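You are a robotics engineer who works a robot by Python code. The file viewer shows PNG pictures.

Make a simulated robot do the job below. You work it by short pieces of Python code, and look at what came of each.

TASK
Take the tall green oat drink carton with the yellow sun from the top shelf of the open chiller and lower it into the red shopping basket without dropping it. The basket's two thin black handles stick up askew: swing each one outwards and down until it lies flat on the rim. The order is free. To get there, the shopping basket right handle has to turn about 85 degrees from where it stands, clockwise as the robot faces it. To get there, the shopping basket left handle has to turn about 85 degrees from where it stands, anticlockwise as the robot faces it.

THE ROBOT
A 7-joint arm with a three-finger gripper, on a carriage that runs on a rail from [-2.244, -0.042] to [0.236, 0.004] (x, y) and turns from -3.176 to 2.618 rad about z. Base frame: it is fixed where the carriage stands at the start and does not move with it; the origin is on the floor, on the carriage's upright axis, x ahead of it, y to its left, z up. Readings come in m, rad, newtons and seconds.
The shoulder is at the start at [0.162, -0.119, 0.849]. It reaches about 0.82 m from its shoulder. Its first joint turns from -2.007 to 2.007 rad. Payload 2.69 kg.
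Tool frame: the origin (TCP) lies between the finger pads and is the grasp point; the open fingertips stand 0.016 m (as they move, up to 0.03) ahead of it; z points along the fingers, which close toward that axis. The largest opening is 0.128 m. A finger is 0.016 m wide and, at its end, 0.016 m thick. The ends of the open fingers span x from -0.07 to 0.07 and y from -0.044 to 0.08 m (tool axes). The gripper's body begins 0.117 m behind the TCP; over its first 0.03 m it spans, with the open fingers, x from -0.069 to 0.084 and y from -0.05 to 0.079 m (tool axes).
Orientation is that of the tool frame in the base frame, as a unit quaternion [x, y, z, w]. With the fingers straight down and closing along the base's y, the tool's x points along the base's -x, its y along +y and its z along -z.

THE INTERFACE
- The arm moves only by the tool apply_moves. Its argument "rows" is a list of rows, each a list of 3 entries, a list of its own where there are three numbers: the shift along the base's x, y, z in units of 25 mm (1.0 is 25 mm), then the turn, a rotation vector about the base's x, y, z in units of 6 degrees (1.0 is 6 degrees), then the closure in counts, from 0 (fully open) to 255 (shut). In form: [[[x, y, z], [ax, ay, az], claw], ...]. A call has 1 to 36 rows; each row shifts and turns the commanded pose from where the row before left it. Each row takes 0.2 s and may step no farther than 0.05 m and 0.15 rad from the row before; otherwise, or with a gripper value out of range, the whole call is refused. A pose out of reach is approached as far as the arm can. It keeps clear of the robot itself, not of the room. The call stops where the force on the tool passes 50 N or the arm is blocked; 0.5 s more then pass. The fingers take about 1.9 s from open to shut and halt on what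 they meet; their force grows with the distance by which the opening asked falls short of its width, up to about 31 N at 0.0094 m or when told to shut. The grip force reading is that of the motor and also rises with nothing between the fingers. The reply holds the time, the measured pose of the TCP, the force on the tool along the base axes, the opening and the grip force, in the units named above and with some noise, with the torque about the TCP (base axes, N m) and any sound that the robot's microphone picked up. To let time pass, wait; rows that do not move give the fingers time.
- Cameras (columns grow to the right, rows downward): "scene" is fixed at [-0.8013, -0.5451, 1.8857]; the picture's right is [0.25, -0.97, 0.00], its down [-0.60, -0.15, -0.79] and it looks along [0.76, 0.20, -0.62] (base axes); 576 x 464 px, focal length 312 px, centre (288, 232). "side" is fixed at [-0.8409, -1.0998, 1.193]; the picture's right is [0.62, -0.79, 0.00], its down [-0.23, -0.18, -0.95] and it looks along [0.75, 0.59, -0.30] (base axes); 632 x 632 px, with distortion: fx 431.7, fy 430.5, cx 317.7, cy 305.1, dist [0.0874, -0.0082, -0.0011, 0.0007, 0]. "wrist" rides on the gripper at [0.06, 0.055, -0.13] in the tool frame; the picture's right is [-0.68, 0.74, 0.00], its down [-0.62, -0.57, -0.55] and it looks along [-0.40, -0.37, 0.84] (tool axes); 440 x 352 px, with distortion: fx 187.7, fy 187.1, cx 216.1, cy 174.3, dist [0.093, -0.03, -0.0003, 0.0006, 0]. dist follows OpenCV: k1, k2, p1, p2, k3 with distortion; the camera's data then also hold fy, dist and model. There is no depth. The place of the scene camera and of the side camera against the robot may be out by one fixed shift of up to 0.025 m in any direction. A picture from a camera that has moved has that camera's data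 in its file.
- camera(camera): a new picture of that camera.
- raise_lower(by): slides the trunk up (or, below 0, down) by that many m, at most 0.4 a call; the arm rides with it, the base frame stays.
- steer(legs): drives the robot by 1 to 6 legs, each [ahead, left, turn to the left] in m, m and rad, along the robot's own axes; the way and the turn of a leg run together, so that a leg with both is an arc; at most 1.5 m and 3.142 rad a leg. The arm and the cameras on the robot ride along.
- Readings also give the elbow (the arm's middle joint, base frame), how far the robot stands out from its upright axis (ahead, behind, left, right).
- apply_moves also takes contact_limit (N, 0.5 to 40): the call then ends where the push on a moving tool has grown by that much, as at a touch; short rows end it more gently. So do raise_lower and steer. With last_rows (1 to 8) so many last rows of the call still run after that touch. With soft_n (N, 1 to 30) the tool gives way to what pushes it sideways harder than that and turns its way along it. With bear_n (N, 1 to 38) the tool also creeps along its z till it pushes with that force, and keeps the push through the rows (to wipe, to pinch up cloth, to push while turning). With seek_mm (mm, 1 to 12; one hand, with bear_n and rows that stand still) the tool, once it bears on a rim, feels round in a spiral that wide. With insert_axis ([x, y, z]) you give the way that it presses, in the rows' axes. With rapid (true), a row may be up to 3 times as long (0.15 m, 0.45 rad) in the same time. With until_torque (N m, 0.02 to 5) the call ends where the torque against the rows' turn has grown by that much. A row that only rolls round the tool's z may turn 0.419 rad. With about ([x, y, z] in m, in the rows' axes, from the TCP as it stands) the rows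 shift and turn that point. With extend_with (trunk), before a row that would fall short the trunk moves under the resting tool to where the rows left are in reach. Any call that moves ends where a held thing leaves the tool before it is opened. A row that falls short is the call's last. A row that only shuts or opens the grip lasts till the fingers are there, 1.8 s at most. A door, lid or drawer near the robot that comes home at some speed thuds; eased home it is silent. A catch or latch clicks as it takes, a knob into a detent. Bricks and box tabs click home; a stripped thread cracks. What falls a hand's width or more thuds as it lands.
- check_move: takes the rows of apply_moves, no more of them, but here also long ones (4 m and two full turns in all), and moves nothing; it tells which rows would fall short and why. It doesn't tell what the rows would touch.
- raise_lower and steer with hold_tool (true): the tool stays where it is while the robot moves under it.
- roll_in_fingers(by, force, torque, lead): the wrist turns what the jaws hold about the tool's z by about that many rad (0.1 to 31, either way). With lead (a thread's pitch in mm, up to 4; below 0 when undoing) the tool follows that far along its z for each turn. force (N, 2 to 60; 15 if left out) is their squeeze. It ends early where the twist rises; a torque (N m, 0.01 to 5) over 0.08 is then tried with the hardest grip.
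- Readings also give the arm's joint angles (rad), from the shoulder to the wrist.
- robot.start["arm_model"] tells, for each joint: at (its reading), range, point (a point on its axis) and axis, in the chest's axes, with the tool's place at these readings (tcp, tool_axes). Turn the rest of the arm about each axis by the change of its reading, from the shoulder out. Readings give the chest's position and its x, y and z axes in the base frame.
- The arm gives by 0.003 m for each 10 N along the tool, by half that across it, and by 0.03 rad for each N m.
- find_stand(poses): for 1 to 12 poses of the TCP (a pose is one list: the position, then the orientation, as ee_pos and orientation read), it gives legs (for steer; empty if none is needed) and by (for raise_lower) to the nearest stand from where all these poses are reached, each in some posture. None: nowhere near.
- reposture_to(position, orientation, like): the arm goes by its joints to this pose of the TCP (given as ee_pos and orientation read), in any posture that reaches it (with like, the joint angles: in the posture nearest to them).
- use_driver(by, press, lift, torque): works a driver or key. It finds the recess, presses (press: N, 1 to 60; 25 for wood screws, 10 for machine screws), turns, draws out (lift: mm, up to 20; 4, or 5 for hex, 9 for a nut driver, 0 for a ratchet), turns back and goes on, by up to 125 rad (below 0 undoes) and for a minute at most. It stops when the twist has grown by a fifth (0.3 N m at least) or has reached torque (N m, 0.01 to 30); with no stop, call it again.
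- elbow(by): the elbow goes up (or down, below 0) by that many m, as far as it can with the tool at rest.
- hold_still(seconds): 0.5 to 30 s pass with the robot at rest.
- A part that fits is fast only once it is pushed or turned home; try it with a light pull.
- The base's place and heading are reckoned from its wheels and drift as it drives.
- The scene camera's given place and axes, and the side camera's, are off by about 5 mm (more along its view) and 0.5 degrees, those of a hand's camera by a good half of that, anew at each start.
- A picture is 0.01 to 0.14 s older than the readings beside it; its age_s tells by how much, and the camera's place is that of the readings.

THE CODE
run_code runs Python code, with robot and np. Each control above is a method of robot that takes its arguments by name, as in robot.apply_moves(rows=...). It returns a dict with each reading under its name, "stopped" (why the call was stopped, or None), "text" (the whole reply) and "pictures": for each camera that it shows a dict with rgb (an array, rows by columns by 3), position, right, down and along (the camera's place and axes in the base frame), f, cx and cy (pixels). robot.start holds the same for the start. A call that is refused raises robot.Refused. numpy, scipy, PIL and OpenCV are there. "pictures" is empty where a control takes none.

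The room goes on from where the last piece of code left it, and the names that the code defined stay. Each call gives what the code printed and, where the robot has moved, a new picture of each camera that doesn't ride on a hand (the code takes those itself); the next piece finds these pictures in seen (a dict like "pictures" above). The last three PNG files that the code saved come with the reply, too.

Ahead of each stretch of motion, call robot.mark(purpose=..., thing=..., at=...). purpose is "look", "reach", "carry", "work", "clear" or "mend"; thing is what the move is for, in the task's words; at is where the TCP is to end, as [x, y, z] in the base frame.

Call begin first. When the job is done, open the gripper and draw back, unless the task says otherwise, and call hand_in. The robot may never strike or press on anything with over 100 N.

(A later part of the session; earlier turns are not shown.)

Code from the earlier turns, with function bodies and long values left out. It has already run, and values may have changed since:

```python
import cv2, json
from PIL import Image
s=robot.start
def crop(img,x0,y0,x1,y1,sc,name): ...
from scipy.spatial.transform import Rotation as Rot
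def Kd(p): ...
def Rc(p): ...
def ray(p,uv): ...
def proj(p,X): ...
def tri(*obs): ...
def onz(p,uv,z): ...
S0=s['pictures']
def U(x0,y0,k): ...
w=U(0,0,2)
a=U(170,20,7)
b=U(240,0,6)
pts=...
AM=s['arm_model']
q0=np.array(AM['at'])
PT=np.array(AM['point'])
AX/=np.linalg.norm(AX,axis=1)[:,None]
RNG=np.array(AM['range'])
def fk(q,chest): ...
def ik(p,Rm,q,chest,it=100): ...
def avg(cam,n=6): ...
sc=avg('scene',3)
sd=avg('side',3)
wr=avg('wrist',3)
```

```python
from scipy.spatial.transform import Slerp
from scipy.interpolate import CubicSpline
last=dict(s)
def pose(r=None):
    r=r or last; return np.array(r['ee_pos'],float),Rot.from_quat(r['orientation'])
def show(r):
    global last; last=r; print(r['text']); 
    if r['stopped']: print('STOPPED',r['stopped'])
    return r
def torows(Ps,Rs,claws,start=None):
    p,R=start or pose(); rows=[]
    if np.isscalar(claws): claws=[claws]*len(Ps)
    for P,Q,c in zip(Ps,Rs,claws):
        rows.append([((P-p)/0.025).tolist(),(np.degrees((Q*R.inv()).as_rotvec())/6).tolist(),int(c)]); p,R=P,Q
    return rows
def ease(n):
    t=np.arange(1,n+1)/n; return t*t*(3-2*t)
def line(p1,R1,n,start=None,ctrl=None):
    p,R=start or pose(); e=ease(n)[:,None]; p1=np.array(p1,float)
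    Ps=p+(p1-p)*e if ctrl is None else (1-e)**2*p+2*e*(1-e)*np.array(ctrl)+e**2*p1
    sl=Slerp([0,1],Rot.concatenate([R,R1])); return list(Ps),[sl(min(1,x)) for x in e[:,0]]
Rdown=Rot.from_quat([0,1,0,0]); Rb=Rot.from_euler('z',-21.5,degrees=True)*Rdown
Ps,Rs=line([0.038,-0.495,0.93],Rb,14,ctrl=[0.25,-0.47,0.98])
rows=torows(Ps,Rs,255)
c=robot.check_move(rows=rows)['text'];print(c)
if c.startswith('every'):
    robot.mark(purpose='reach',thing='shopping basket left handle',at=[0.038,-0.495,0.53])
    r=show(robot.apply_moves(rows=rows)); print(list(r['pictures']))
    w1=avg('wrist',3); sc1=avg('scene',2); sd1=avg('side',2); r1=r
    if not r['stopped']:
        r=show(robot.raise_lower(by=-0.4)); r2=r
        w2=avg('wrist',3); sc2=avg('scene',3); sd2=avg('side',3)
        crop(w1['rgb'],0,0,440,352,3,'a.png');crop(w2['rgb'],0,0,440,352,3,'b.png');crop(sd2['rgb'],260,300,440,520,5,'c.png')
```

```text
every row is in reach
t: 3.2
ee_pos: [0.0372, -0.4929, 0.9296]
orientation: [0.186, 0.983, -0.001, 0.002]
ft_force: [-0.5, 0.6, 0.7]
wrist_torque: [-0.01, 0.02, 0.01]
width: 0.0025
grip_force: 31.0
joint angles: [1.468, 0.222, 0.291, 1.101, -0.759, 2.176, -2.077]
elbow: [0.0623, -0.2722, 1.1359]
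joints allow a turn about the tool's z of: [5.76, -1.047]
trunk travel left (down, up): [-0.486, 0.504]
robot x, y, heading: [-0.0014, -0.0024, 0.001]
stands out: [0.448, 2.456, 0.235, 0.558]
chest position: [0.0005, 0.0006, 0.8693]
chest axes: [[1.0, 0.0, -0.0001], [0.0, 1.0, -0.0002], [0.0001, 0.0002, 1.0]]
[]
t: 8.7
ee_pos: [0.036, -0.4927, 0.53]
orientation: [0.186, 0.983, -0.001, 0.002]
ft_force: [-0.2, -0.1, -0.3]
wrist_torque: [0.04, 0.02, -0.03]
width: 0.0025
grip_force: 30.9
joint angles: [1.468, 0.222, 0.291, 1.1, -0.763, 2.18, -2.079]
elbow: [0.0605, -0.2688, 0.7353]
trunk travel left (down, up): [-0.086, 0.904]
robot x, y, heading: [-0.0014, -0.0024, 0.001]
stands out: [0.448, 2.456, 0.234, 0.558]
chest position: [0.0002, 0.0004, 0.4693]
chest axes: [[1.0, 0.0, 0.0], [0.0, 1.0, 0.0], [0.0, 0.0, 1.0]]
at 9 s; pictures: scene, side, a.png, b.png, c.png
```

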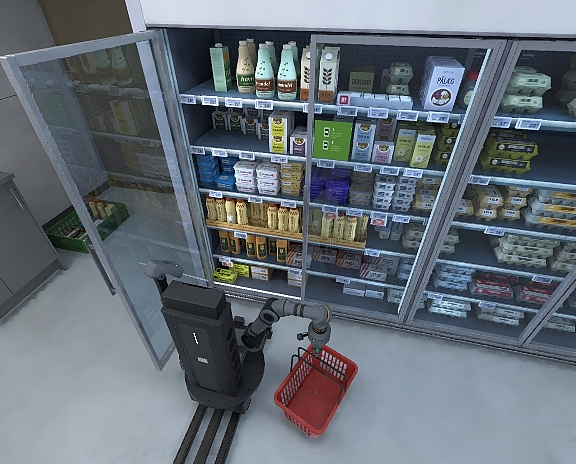

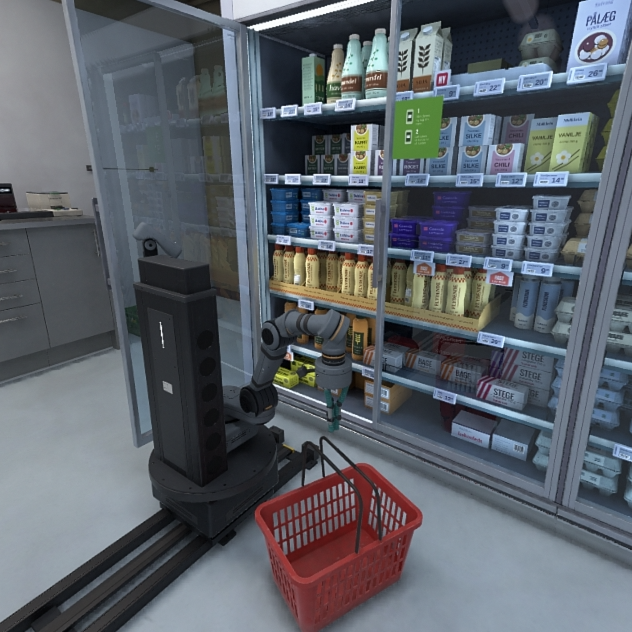

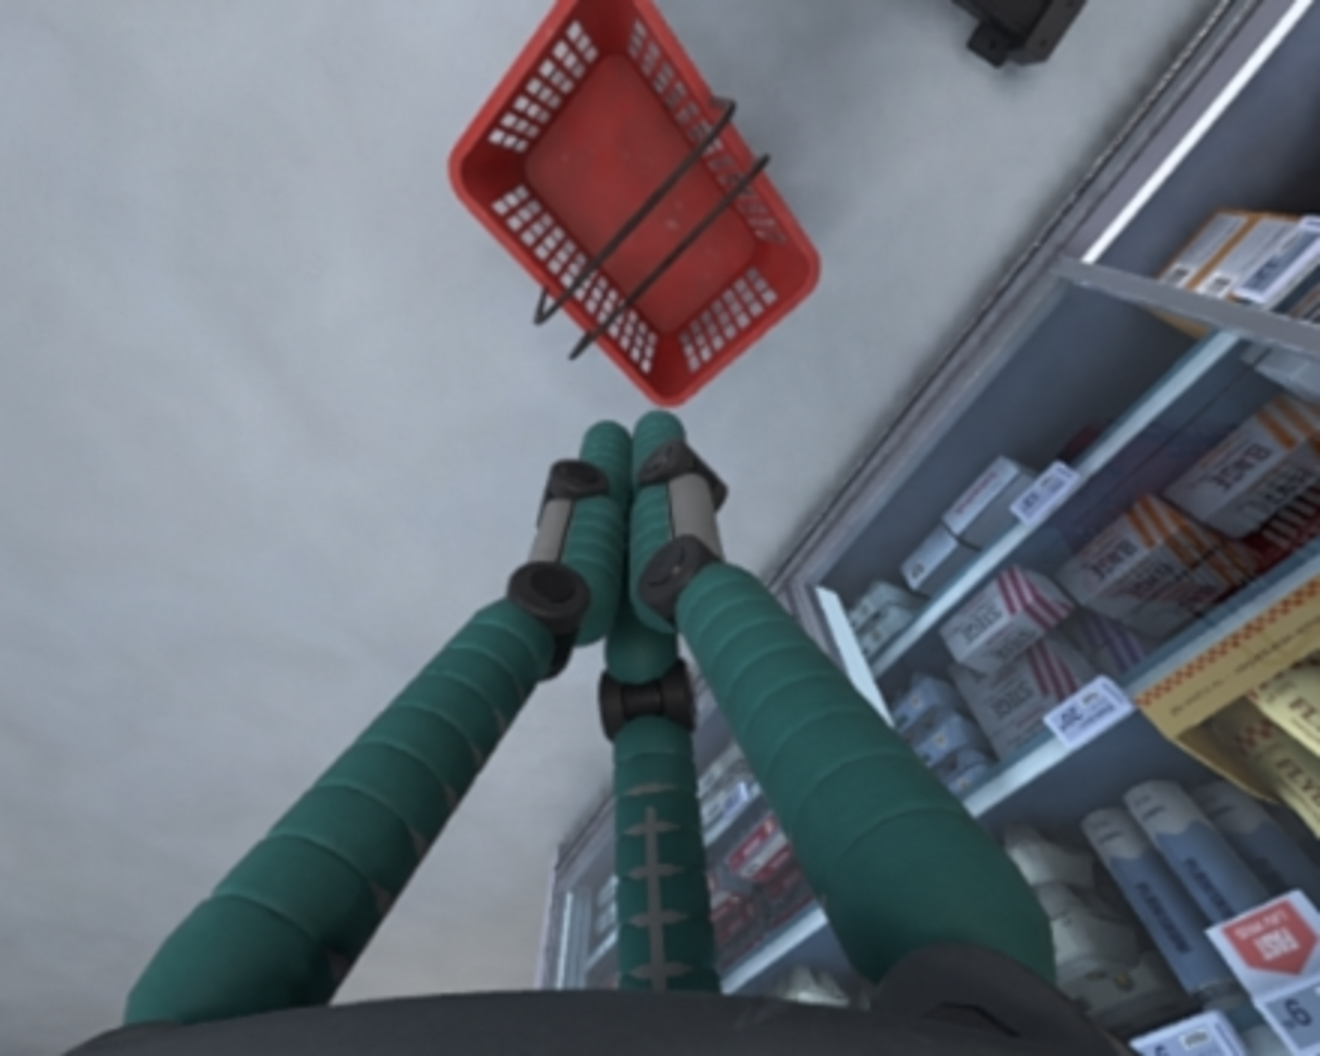

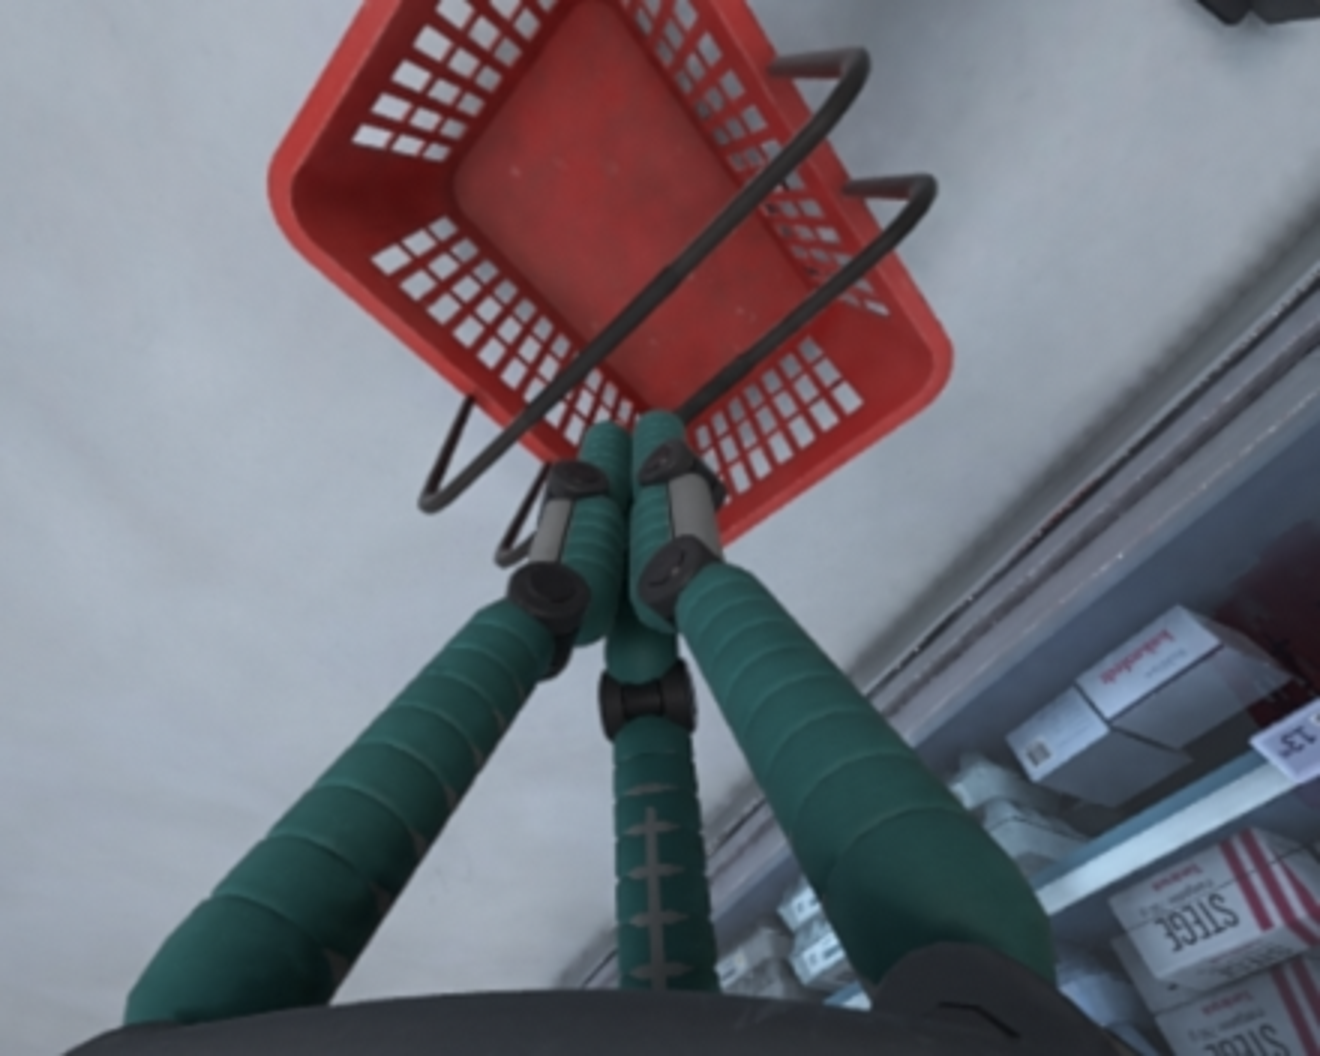

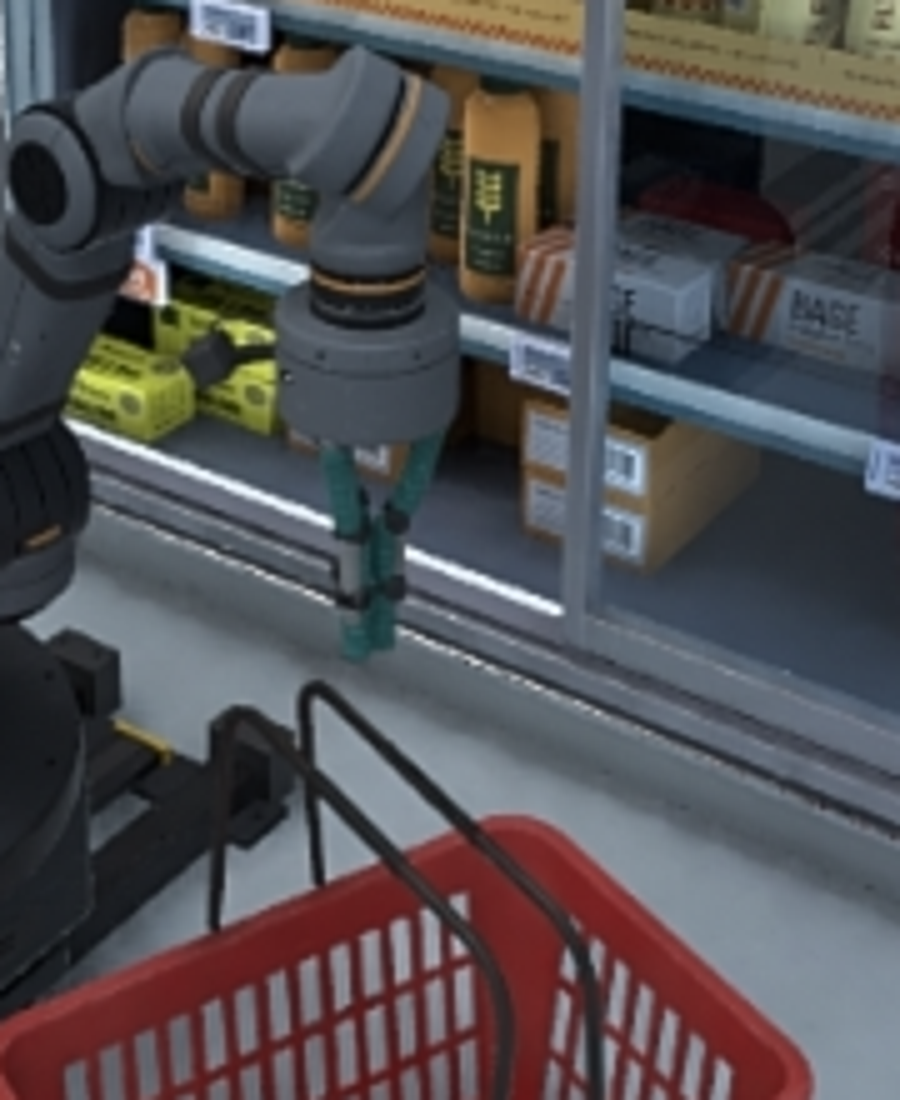

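```python
from scipy.optimize import least_squares
from scipy.ndimage import map_coordinates, gaussian_filter
def adj(p,dt,dr):
    q=dict(p); Rm=Rot.from_rotvec(dr).as_matrix()@Rc(p); q['right'],q['down'],q['along']=Rm; q['position']=p['position']+Rc(p).T@dt; return q
def hcurve(B,side,ang=None):
    cx,cy,yaw,zp,d,hw,L,rc,a1,a2,hwt=B
    if ang is None: ang=a1 if side>0 else a2
    u=np.array([np.cos(yaw),np.sin(yaw),0]);v=np.array([-u[1],u[0],0]);e=side*u*np.sin(ang)+np.array([0,0,np.cos(ang)])
    h=[(hw+(hwt-hw)*t,(L-rc)*t) for t in np.linspace(0,1,8)]+[(hwt-rc+rc*np.cos(t),L-rc+rc*np.sin(t)) for t in np.linspace(0,np.pi/2,5)[1:]]+[((hwt-rc)*t,L) for t in np.linspace(1,0,8)[1:]]
    h=h+[(-x,y) for x,y in h[-2::-1]];h=np.array(h)
    return np.array([cx,cy,zp])+side*d*u+h[:,:1]*v+h[:,1:]*e
a=U(255,320,8); b=U(240,420,5); w=U(0,0,3); w0=U(30,0,4)
# pivots: (side,index) index 0 = +v (robot side)
PIV={'sc':{(-1,-1):a(665,675),(1,-1):a(725,570),(-1,0):a(288,418),(1,0):a(352,322)},
'sd':{(-1,-1):b(584,665),(1,-1):b(702,600),(-1,0):b(315,330),(1,0):b(420,285)},
'w2':{(-1,-1):w(470,398),(1,-1):w(548,465),(-1,0):w(772,67),(1,0):w(847,188)},
'w0':{(-1,-1):w0(182,164),(1,-1):w0(244,257),(-1,0):w0(447,20),(1,0):w0(497,130)},'w1':{(-1,0):w(714,100)}}
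ON={'sc':{-1:[a(297,330),a(308,286),a(400,328),a(550,425),a(660,495),a(692,540),a(682,610)],1:[a(350,270),a(358,221),a(420,252),a(560,345),a(700,432),a(738,480),a(730,530)]},
'sd':{-1:[b(318,260),b(337,113),b(440,205),b(520,288),b(597,385),b(598,520)],1:[b(410,190),b(413,88),b(480,143),b(560,220),b(640,298),b(682,360),b(696,480)]},
'w2':{-1:[w(820,63),w(860,62),w(820,127),w(760,188),w(665,282),w(580,368),w(490,455),w(428,503),w(450,447)],1:[w(890,186),w(927,187),w(885,244),w(820,299),w(750,358),w(700,400),w(503,557),w(522,513)]},
'w1':{-1:[w(732,106),w(690,163),w(620,238),w(560,301),w(538,320)],1:[w(767,157),w(720,207),w(650,281),w(574,356)]},
'w0':{-1:[w0(85,172),w0(160,125),w0(300,48),w0(395,5)],1:[w0(138,247),w0(200,210),w0(330,143),w0(430,101)]}}
base={'sc':sc,'sd':sd,'w0':wr,'w1':w1,'w2':w2}
def cams(x): return {k:adj(p,*( (x[11:14],x[14:17]) if k=='sc' else (x[17:20],x[20:23]) if k=='sd' else (x[23:26],x[26:29]))) for k,p in base.items()}
def dpoly(uv,C):
    A=C[:-1];D=C[1:]-A;t=np.clip(((uv-A)*D).sum(1)/(D*D).sum(1),0,1);E=uv-A-t[:,None]*D;i=np.argmin((E*E).sum(1));return np.sign(D[i,0]*E[i,1]-D[i,1]*E[i,0])*np.linalg.norm(E[i])
p2,R2=pose(r2); c5=U(260,300,5); c4=U(210,100,4); c7=U(220,140,7)
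def res(x):
    C=cams(x);o=[]
    for k in base:
        for sd_ in(-1,1):
            pc=proj(C[k],hcurve(x[:11],sd_))
            for (s_,i),uv in PIV[k].items():
                if s_==sd_: o+=list((pc[i]-uv)/0.7)
            o+=[dpoly(np.array(uv),pc)/0.5 for uv in ON[k][sd_]]
    tsc=Rc(sc).T@x[11:14];tsd=Rc(sd).T@x[17:20]
    o+=list(tsc/0.015)+list(tsd/0.015)+list(x[14:17]/0.008)+list(x[20:23]/0.008)+list(x[23:26]/0.003)+list(x[26:29]/0.005)
    return np.array(o)
x0=np.r_[0.04,-0.495,np.radians(-21),0.23,0.04,0.145,0.17,0.03,-0.08,-0.08,0.145,np.zeros(18)]
f=least_squares(res,x0,x_scale=0.01,loss='soft_l1'); X=f.x; print(X[:11],np.degrees(X[[2,8,9]]),np.sqrt(np.mean(f.fun**2)))
print(np.sqrt(np.diag(np.linalg.inv(f.jac.T@f.jac)))[:11])
print(Rc(sc).T@X[11:14],X[14:17],Rc(sd).T@X[17:20],X[20:23],X[23:])
C=cams(X)
def overlay(p,img,curves,box,k,name,dots=()):
    x0,y0,x1,y1=box; im=cv2.resize(np.ascontiguousarray(img[y0:y1,x0:x1]),None,fx=k,fy=k,interpolation=cv2.INTER_CUBIC)
    for c in curves: cv2.polylines(im,[((proj(p,c)+.5-[x0,y0])*k).astype(np.int32)],False,(255,255,0),1)
    for d in dots: cv2.circle(im,tuple(int(t) for t in (proj(p,d)[0]+.5-[x0,y0])*k),3,(255,0,255),-1)
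    Image.fromarray(im).save(name)
tips=[p2+R2.apply([0.0092*np.sin(t),0.0092*np.cos(t),z]) for t in np.radians([0,120,240]) for z in(0,0.022)]
H=[hcurve(X[:11],1),hcurve(X[:11],-1)]
overlay(C['w2'],w2['rgb'],H,(70,0,340,240),4,'a.png',tips); overlay(C['sd'],sd2['rgb'],H,(290,340,400,480),8,'b.png',tips+[p2+R2.apply([0,0,-0.117])]); overlay(C['sc'],sc2['rgb'],H,(270,295,370,415),9,'c.png',tips)
```

```text
[ 0.0361 -0.5096 -0.3703  0.2326  0.0395  0.1441  0.1677  0.0365 -0.0859 -0.0852  0.1455] [-21.2186  -4.922   -4.8807] 0.49381480054955545
[0.0031 0.0031 0.0037 0.0048 0.0005 0.001  0.0021 0.0029 0.0052 0.0049 0.0013]
[ 0.0027 -0.0105 -0.0054] [ 0.0006 -0.0037  0.002 ] [ 0.0073 -0.0092 -0.0002] [-0.0014 -0.0043 -0.0029] [-0.0008 -0.0012 -0.0011  0.0065 -0.0003  0.0031]
at 9 s; pictures: a.png, b.png, c.png
```

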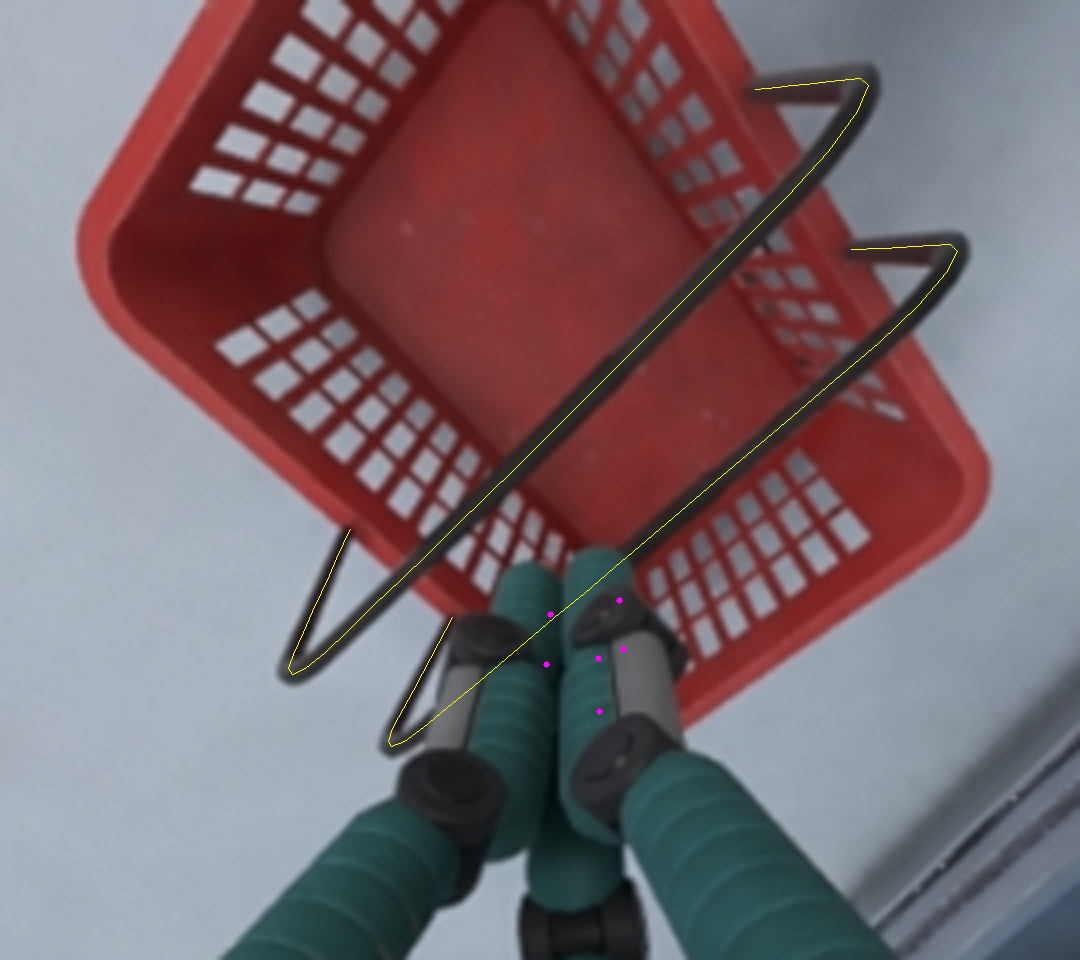

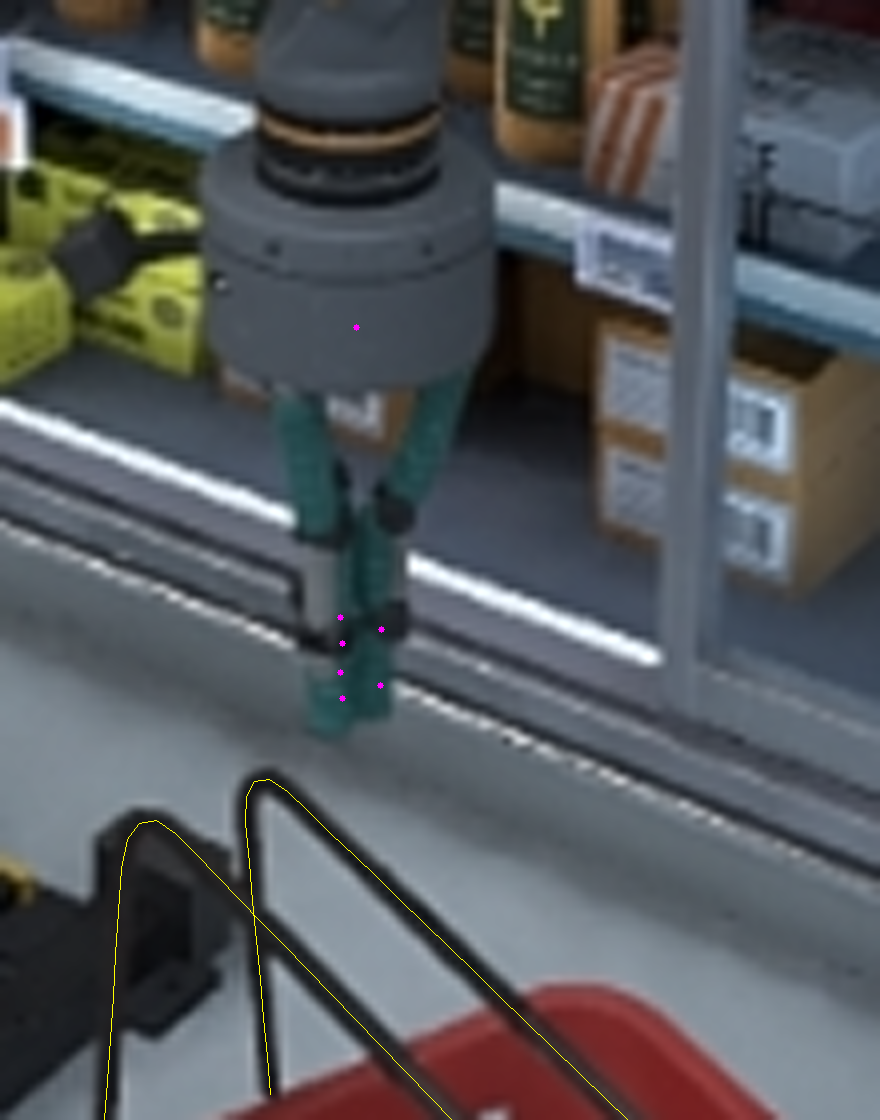

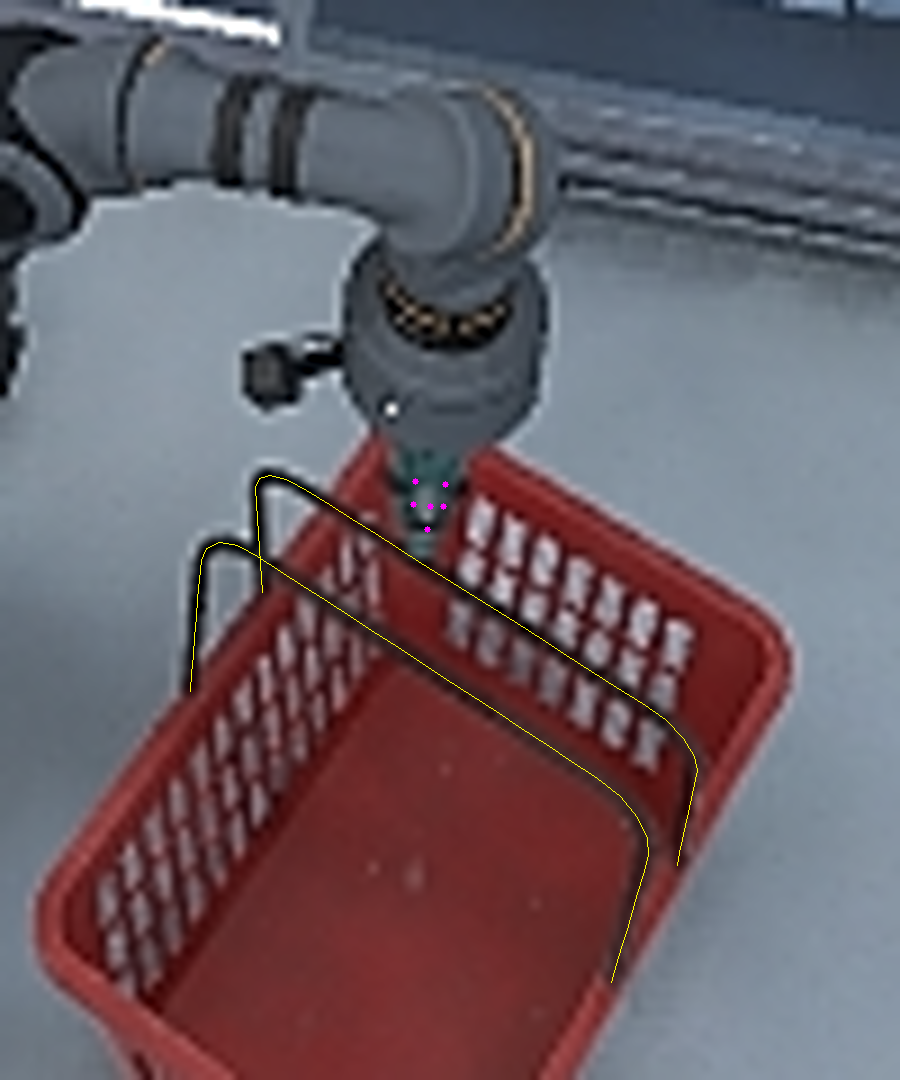

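```python
p0,R0=pose(s)
to=[p0+R0.apply([0.072*np.sin(t),0.072*np.cos(t),z]) for t in np.radians([0,120,240]) for z in(0.008,0.016)]
overlay(wr,wr['rgb'],[],(90,60,330,250),5,'a.png',to)
tc=[p2+R2.apply([0.0092*np.sin(t),0.0092*np.cos(t),z]) for t in np.radians([0,120,240]) for z in(0.022,0.03)]
overlay(w2,w2['rgb'],[],(160,120,260,230),10,'b.png',tc)
overlay(C['sd'],sd['rgb'],[],(305,160,385,255),11,'c.png',to+[wr['position']])
```

```text
at 9 s; pictures: a.png, b.png, c.png
```

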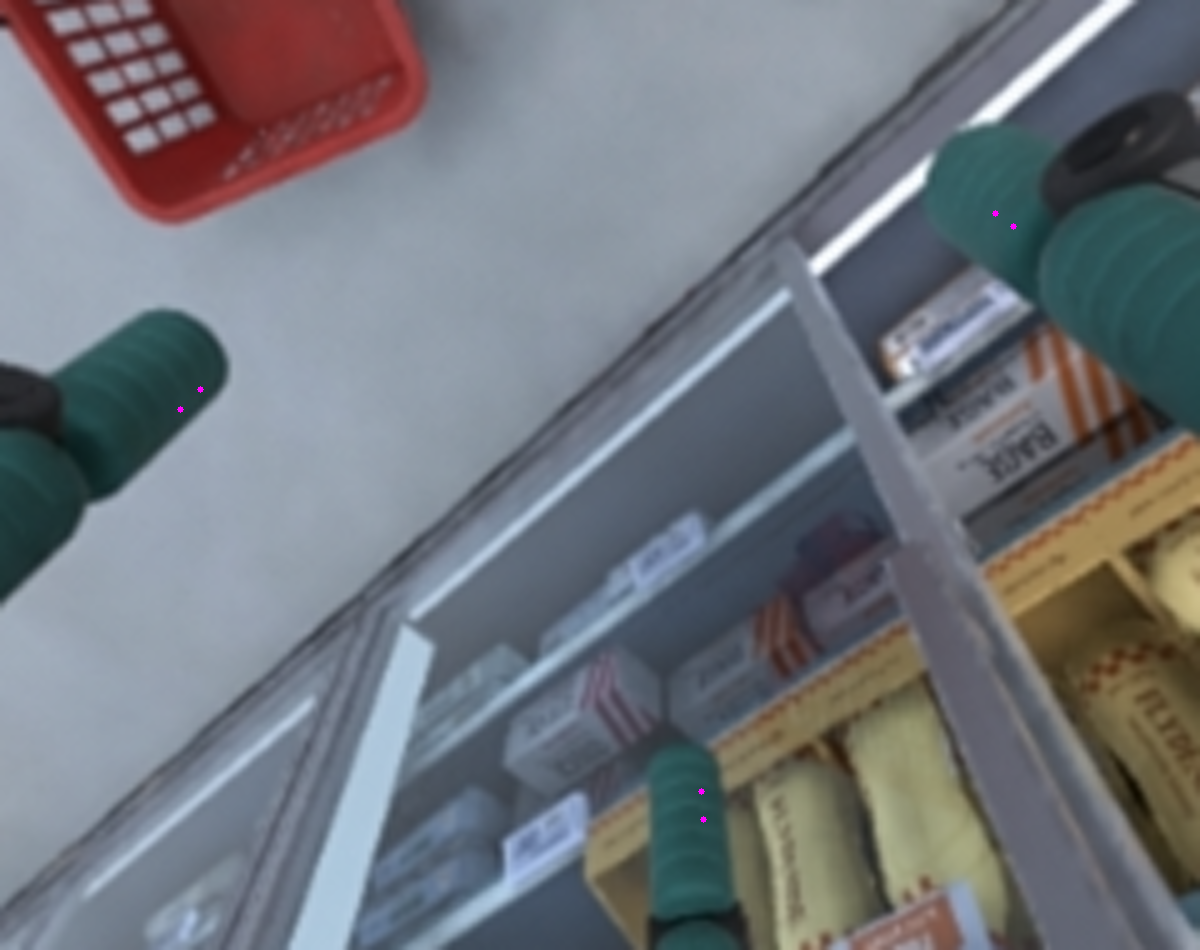

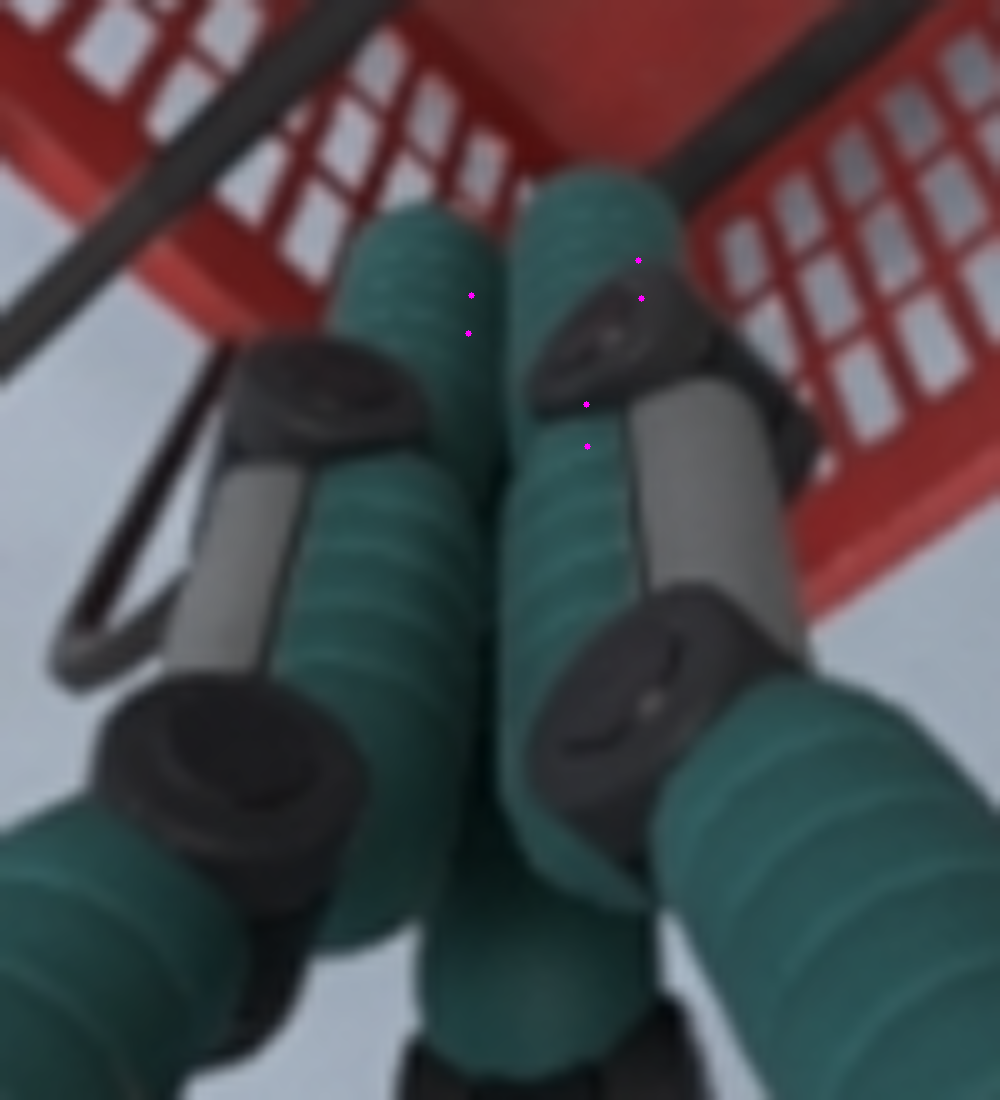

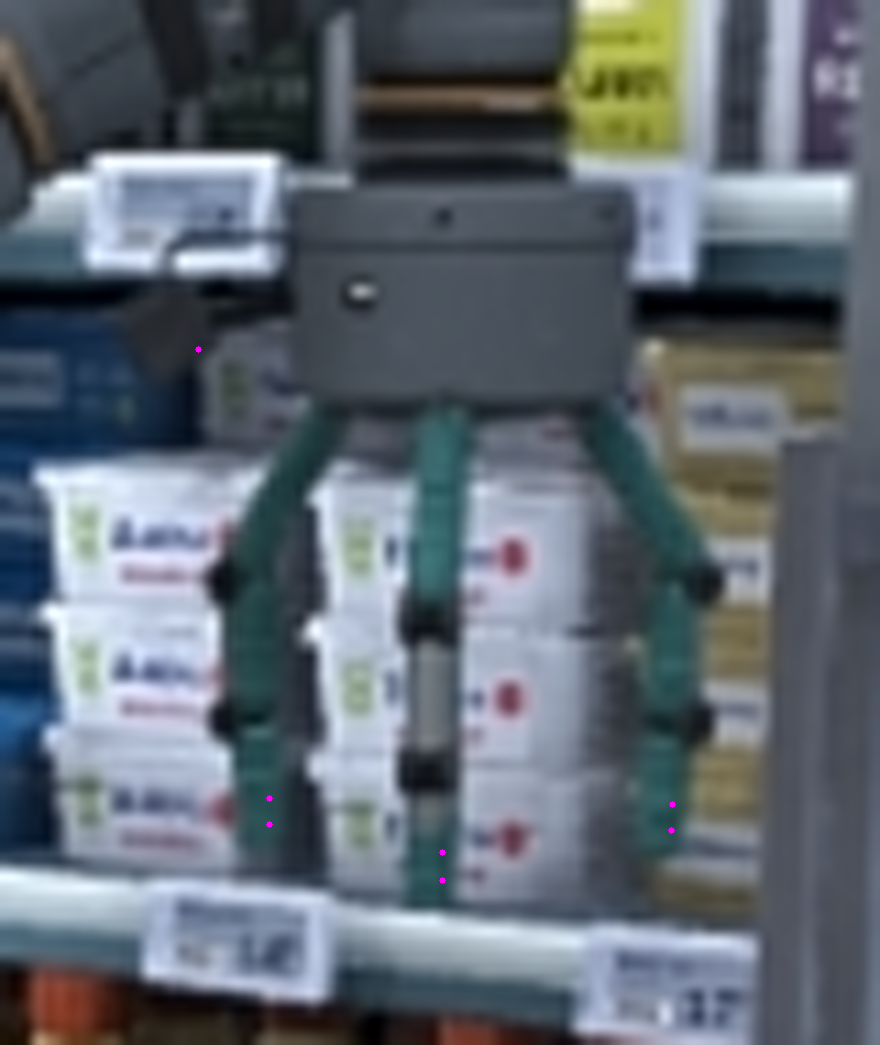

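```python
def tip(p,R,r,z,i): t=np.radians(120*i); return p+R.apply([r*np.sin(t),r*np.cos(t),z])
A5=U(90,60,5);B10=U(160,120,10);C11=U(305,160,11);D8=U(290,340,8);E9=U(270,295,9)
def res2(x):
    C=cams(x);o=list(res(x)); zc=x[29]; rc_=x[30]
    for i,uv in zip((0,1,2),(A5(975,176),A5(183,357),A5(683,765))): o+=list((proj(C['w0'],tip(p0,R0,.072,.016,i))[0]-uv)/1.2)
    for i,uv in zip((0,1),(B10(598,238),B10(425,275))): o+=list((proj(C['w2'],tip(p2,R2,rc_,zc,i))[0]-uv)/1.2)
    for i,uv in zip((0,1,2),(C11(260,850),C11(432,908),C11(664,856))): o+=list((proj(C['sd'],tip(p0,R0,.072,.016,i))[0]-uv)/0.7)
    o+=list((proj(C['sd'],tip(p0,R0,0,-.117,0))[0]-C11(463,400))/0.7)
    for i,uv in zip((1,2),(D8(330,728),D8(372,712))): o+=list((proj(C['sd'],tip(p2,R2,rc_,zc,i))[0]-uv)/0.7)
    o+=list((proj(C['sc'],tip(p2,R2,rc_,zc,1))[0]-E9(420,553))/1.0)
    o+=[(zc-0.029)/0.002,(rc_-0.0093)/0.001]
    return np.array(o)
f=least_squares(res2,np.r_[X[:29],0.03,0.0093],x_scale=0.01,loss='soft_l1'); X=f.x; print(X[:11],np.degrees(X[[2,8,9]]),np.sqrt(np.mean(f.fun**2)),f.fun[-26:])
print(np.sqrt(np.diag(np.linalg.inv(f.jac.T@f.jac)))[:11])
print(Rc(sc).T@X[11:14],X[14:17],Rc(sd).T@X[17:20],X[20:23],X[23:])
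C=cams(X);B=X[:11].copy()
bc=np.array([B[0],B[1],0]);bu=np.array([np.cos(B[2]),np.sin(B[2]),0]);bv=np.array([-bu[1],bu[0],0]);BM=np.array([bu,bv,[0,0,1]])
loc=lambda P:BM@(np.array(P)-bc)
F4=U(70,0,4)
for n,uv in {'near end outer':F4(140,98),'near end inner':F4(172,125),'far end outer':F4(830,632),'far end inner':F4(820,615),'R outer':F4(240,440),'R inner':F4(240,408),'L outer':F4(820,160),'L inner':F4(790,170)}.items(): print(n,loc(onz(C['w2'],uv,B[3])))
for u1,u2 in((w(566,158),w(516,172)),(w(672,224),w(741,311))): 
    P,e=tri((C['w1'],u1),(C['w2'],u2));print('floor spot',loc(P),e)
for uv in(w(526,170),w(612,55),w(757,252),w(668,335)): print('floor corner',loc(onz(C['w1'],uv,0.005)))
print(loc(p2))
```

```text
[ 0.0416 -0.5113 -0.3682  0.2349  0.0396  0.1443  0.1683  0.0362 -0.0867 -0.0845  0.1454] [-21.094   -4.9664  -4.8437] 0.5900303214251459 [-0.6942  1.8528 -0.1679  0.4651  0.0747  0.3571  0.4816 -1.041   0.6772 -1.2426  0.133  -0.5801  0.1299 -0.603  -0.1835 -0.3776 -0.1095  1.632
  0.2006 -0.3925 -0.3932  0.0253  0.2099 -0.7793 -1.0985  0.0309]
[0.0009 0.0011 0.0031 0.0029 0.0005 0.0008 0.0018 0.0029 0.0053 0.0049 0.0011]
[ 0.0067 -0.0122 -0.0017] [ 0.0002 -0.0035  0.0029] [ 0.0077 -0.0116  0.007 ] [-0.0009 -0.0049 -0.0003] [ 0.0034  0.0035 -0.0013  0.0069 -0.0007  0.0053  0.0268  0.0093]
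near end outer [-0.2158 -0.0536  0.2349]
near end inner [-0.2022 -0.0517  0.2349]
far end outer [0.2113 0.0256 0.2349]
far end inner [0.1966 0.0277 0.2349]
R outer [-0.11   -0.1474  0.2349]
R inner [-0.1191 -0.1328  0.2349]
L outer [0.0001 0.1514 0.2349]
L inner [-0.0062  0.1398  0.2349]
floor spot [-0.1311 -0.0404  0.0303] [0.0001, 0.0001]
floor spot [-0.0008  0.0496  0.4265] [0.0096, 0.0096]
floor corner [-0.1643 -0.1002  0.005 ]
floor corner [-0.1672  0.0919  0.005 ]
floor corner [0.171  0.0962 0.005 ]
floor corner [ 0.1694 -0.102   0.005 ]
[-0.0119  0.0154  0.53  ]
at 9 s; pictures: none, as the robot has not moved
```

```python
Rb=Rot.from_euler('z',B[2])*Rdown
W=lambda u,v,z: bc+u*bu+v*bv+np.array([0,0,z])
TIP=0.028
from scipy.interpolate import PchipInterpolator
REL=PchipInterpolator([-5,10,22,32,42,55,70,90,100],np.array([(0.025,0.020),(0.021,0.018),(0.021,0.009),(0.018,0.0),(0.013,-0.004),(0.008,-0.005),(0.004,-0.005),(0.002,-0.005),(0.002,-0.005)]))
def hp(side,th):
    t=np.radians(th); ru,rz=REL(th); return W(side*(B[4]+B[6]*np.sin(t)-ru),0,B[3]+B[6]*np.cos(t)-rz+TIP)
wadj=lambda p:adj(p,X[23:26],X[26:29])
allp=[W(0,0,0.447),hp(1,-5)]+[hp(1,t) for t in range(10,91,20)]+[W(0.17,0,0.35),W(0.03,0,0.411)]+[hp(-1,t) for t in range(10,91,20)]
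print(robot.check_move(rows=torows(allp,[Rb]*len(allp),255))['text'])
robot.mark(purpose='reach',thing='shopping basket left handle',at=hp(1,-5).tolist())
Ps,Rs=line(W(0,0,0.447),Rb,7,ctrl=W(0,0,0.49))
r=show(robot.apply_moves(rows=torows(Ps,Rs,255))); print(loc(r['ee_pos']))
w3=avg('wrist',2)
H=[hcurve(B,1),hcurve(B,-1)]
overlay(wadj(w3),w3['rgb'],H,(0,0,440,352),3,'a.png')
```

```text
every row is in reach
t: 10.5
ee_pos: [0.0412, -0.5133, 0.4479]
orientation: [0.182, 0.983, 0.0, -0.002]
ft_force: [-0.3, 0.2, 0.1]
wrist_torque: [0.0, -0.01, 0.01]
width: 0.0025
grip_force: 30.4
joint angles: [1.365, 0.339, 0.33, 1.398, -0.522, 1.698, -1.854]
elbow: [0.0734, -0.2786, 0.7295]
joints allow a turn about the tool's z of: [5.76, -1.222]
trunk travel left (down, up): [-0.086, 0.904]
robot x, y, heading: [-0.0014, -0.0024, 0.001]
stands out: [0.448, 2.456, 0.234, 0.577]
chest position: [0.0002, 0.0004, 0.4693]
chest axes: [[1.0, 0.0, 0.0], [0.0, 1.0, 0.0], [0.0, 0.0, 1.0]]
[ 0.0003 -0.002   0.4479]
at 11 s; pictures: scene, side, a.png
```

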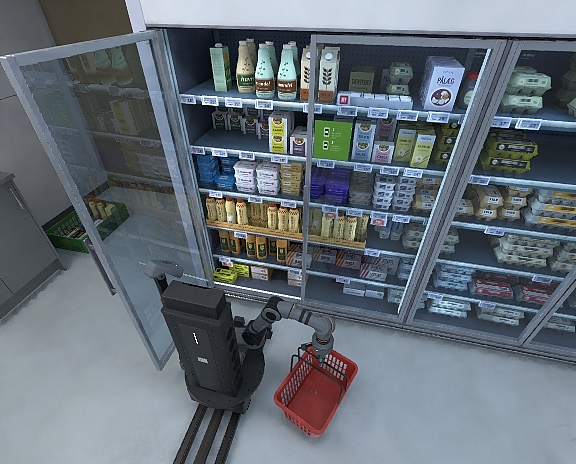

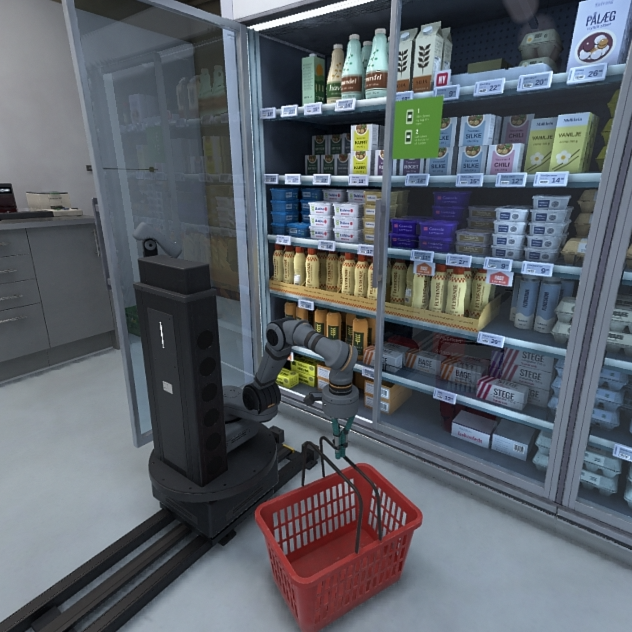

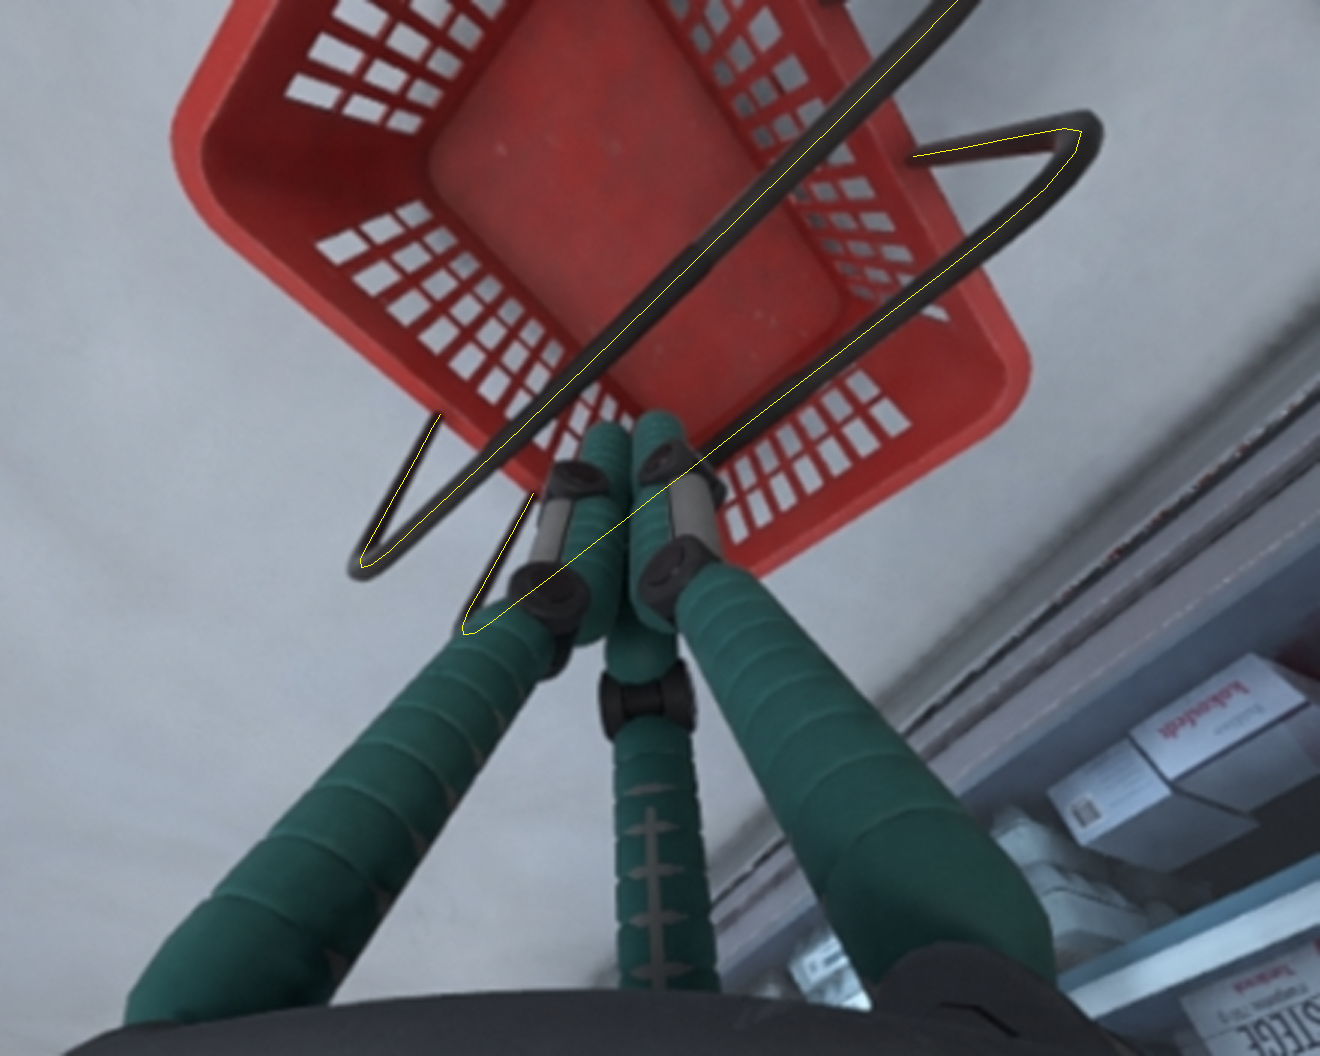

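```python
robot.mark(purpose='work',thing='shopping basket left handle',at=hp(1,90).tolist())
Ps=[W(0,0,0.435),W(0,0,0.422),W(0.0005,0,0.413)]+[hp(1,t) for t in range(-2,35,4)]
r=show(robot.apply_moves(rows=torows(Ps,[Rb]*len(Ps),255),contact_limit=7)); print(loc(r['ee_pos']),loc(Ps[-1]))
w4=avg('wrist',2); sd4=avg('side',2)
H=[hcurve(B,1,np.radians(34)),hcurve(B,-1)]
overlay(wadj(w4),w4['rgb'],H,(0,0,440,352),3,'a.png');overlay(C['sd'],sd4['rgb'],H,(240,400,450,632),5,'b.png')
```

```text
t: 16.9
ee_pos: [0.1512, -0.5514, 0.4026]
orientation: [0.182, 0.983, 0.003, 0.0]
ft_force: [-0.9, -0.3, 0.1]
wrist_torque: [-0.01, 0.01, -0.01]
width: 0.0025
grip_force: 31.3
joint angles: [1.211, 0.271, 0.518, 1.279, -0.478, 1.609, -1.597]
elbow: [0.1304, -0.3207, 0.7016]
joints allow a turn about the tool's z of: [5.236, -1.571]
trunk travel left (down, up): [-0.086, 0.904]
robot x, y, heading: [-0.0014, -0.0024, 0.001]
stands out: [0.448, 2.456, 0.234, 0.617]
chest position: [0.0002, 0.0004, 0.4693]
chest axes: [[1.0, 0.0, 0.0], [0.0, 1.0, 0.0], [0.0, 0.0, 1.0]]
[0.1167 0.0021 0.4026] [ 0.1166 -0.      0.4035]
at 18 s; pictures: scene, side, a.png, b.png
```

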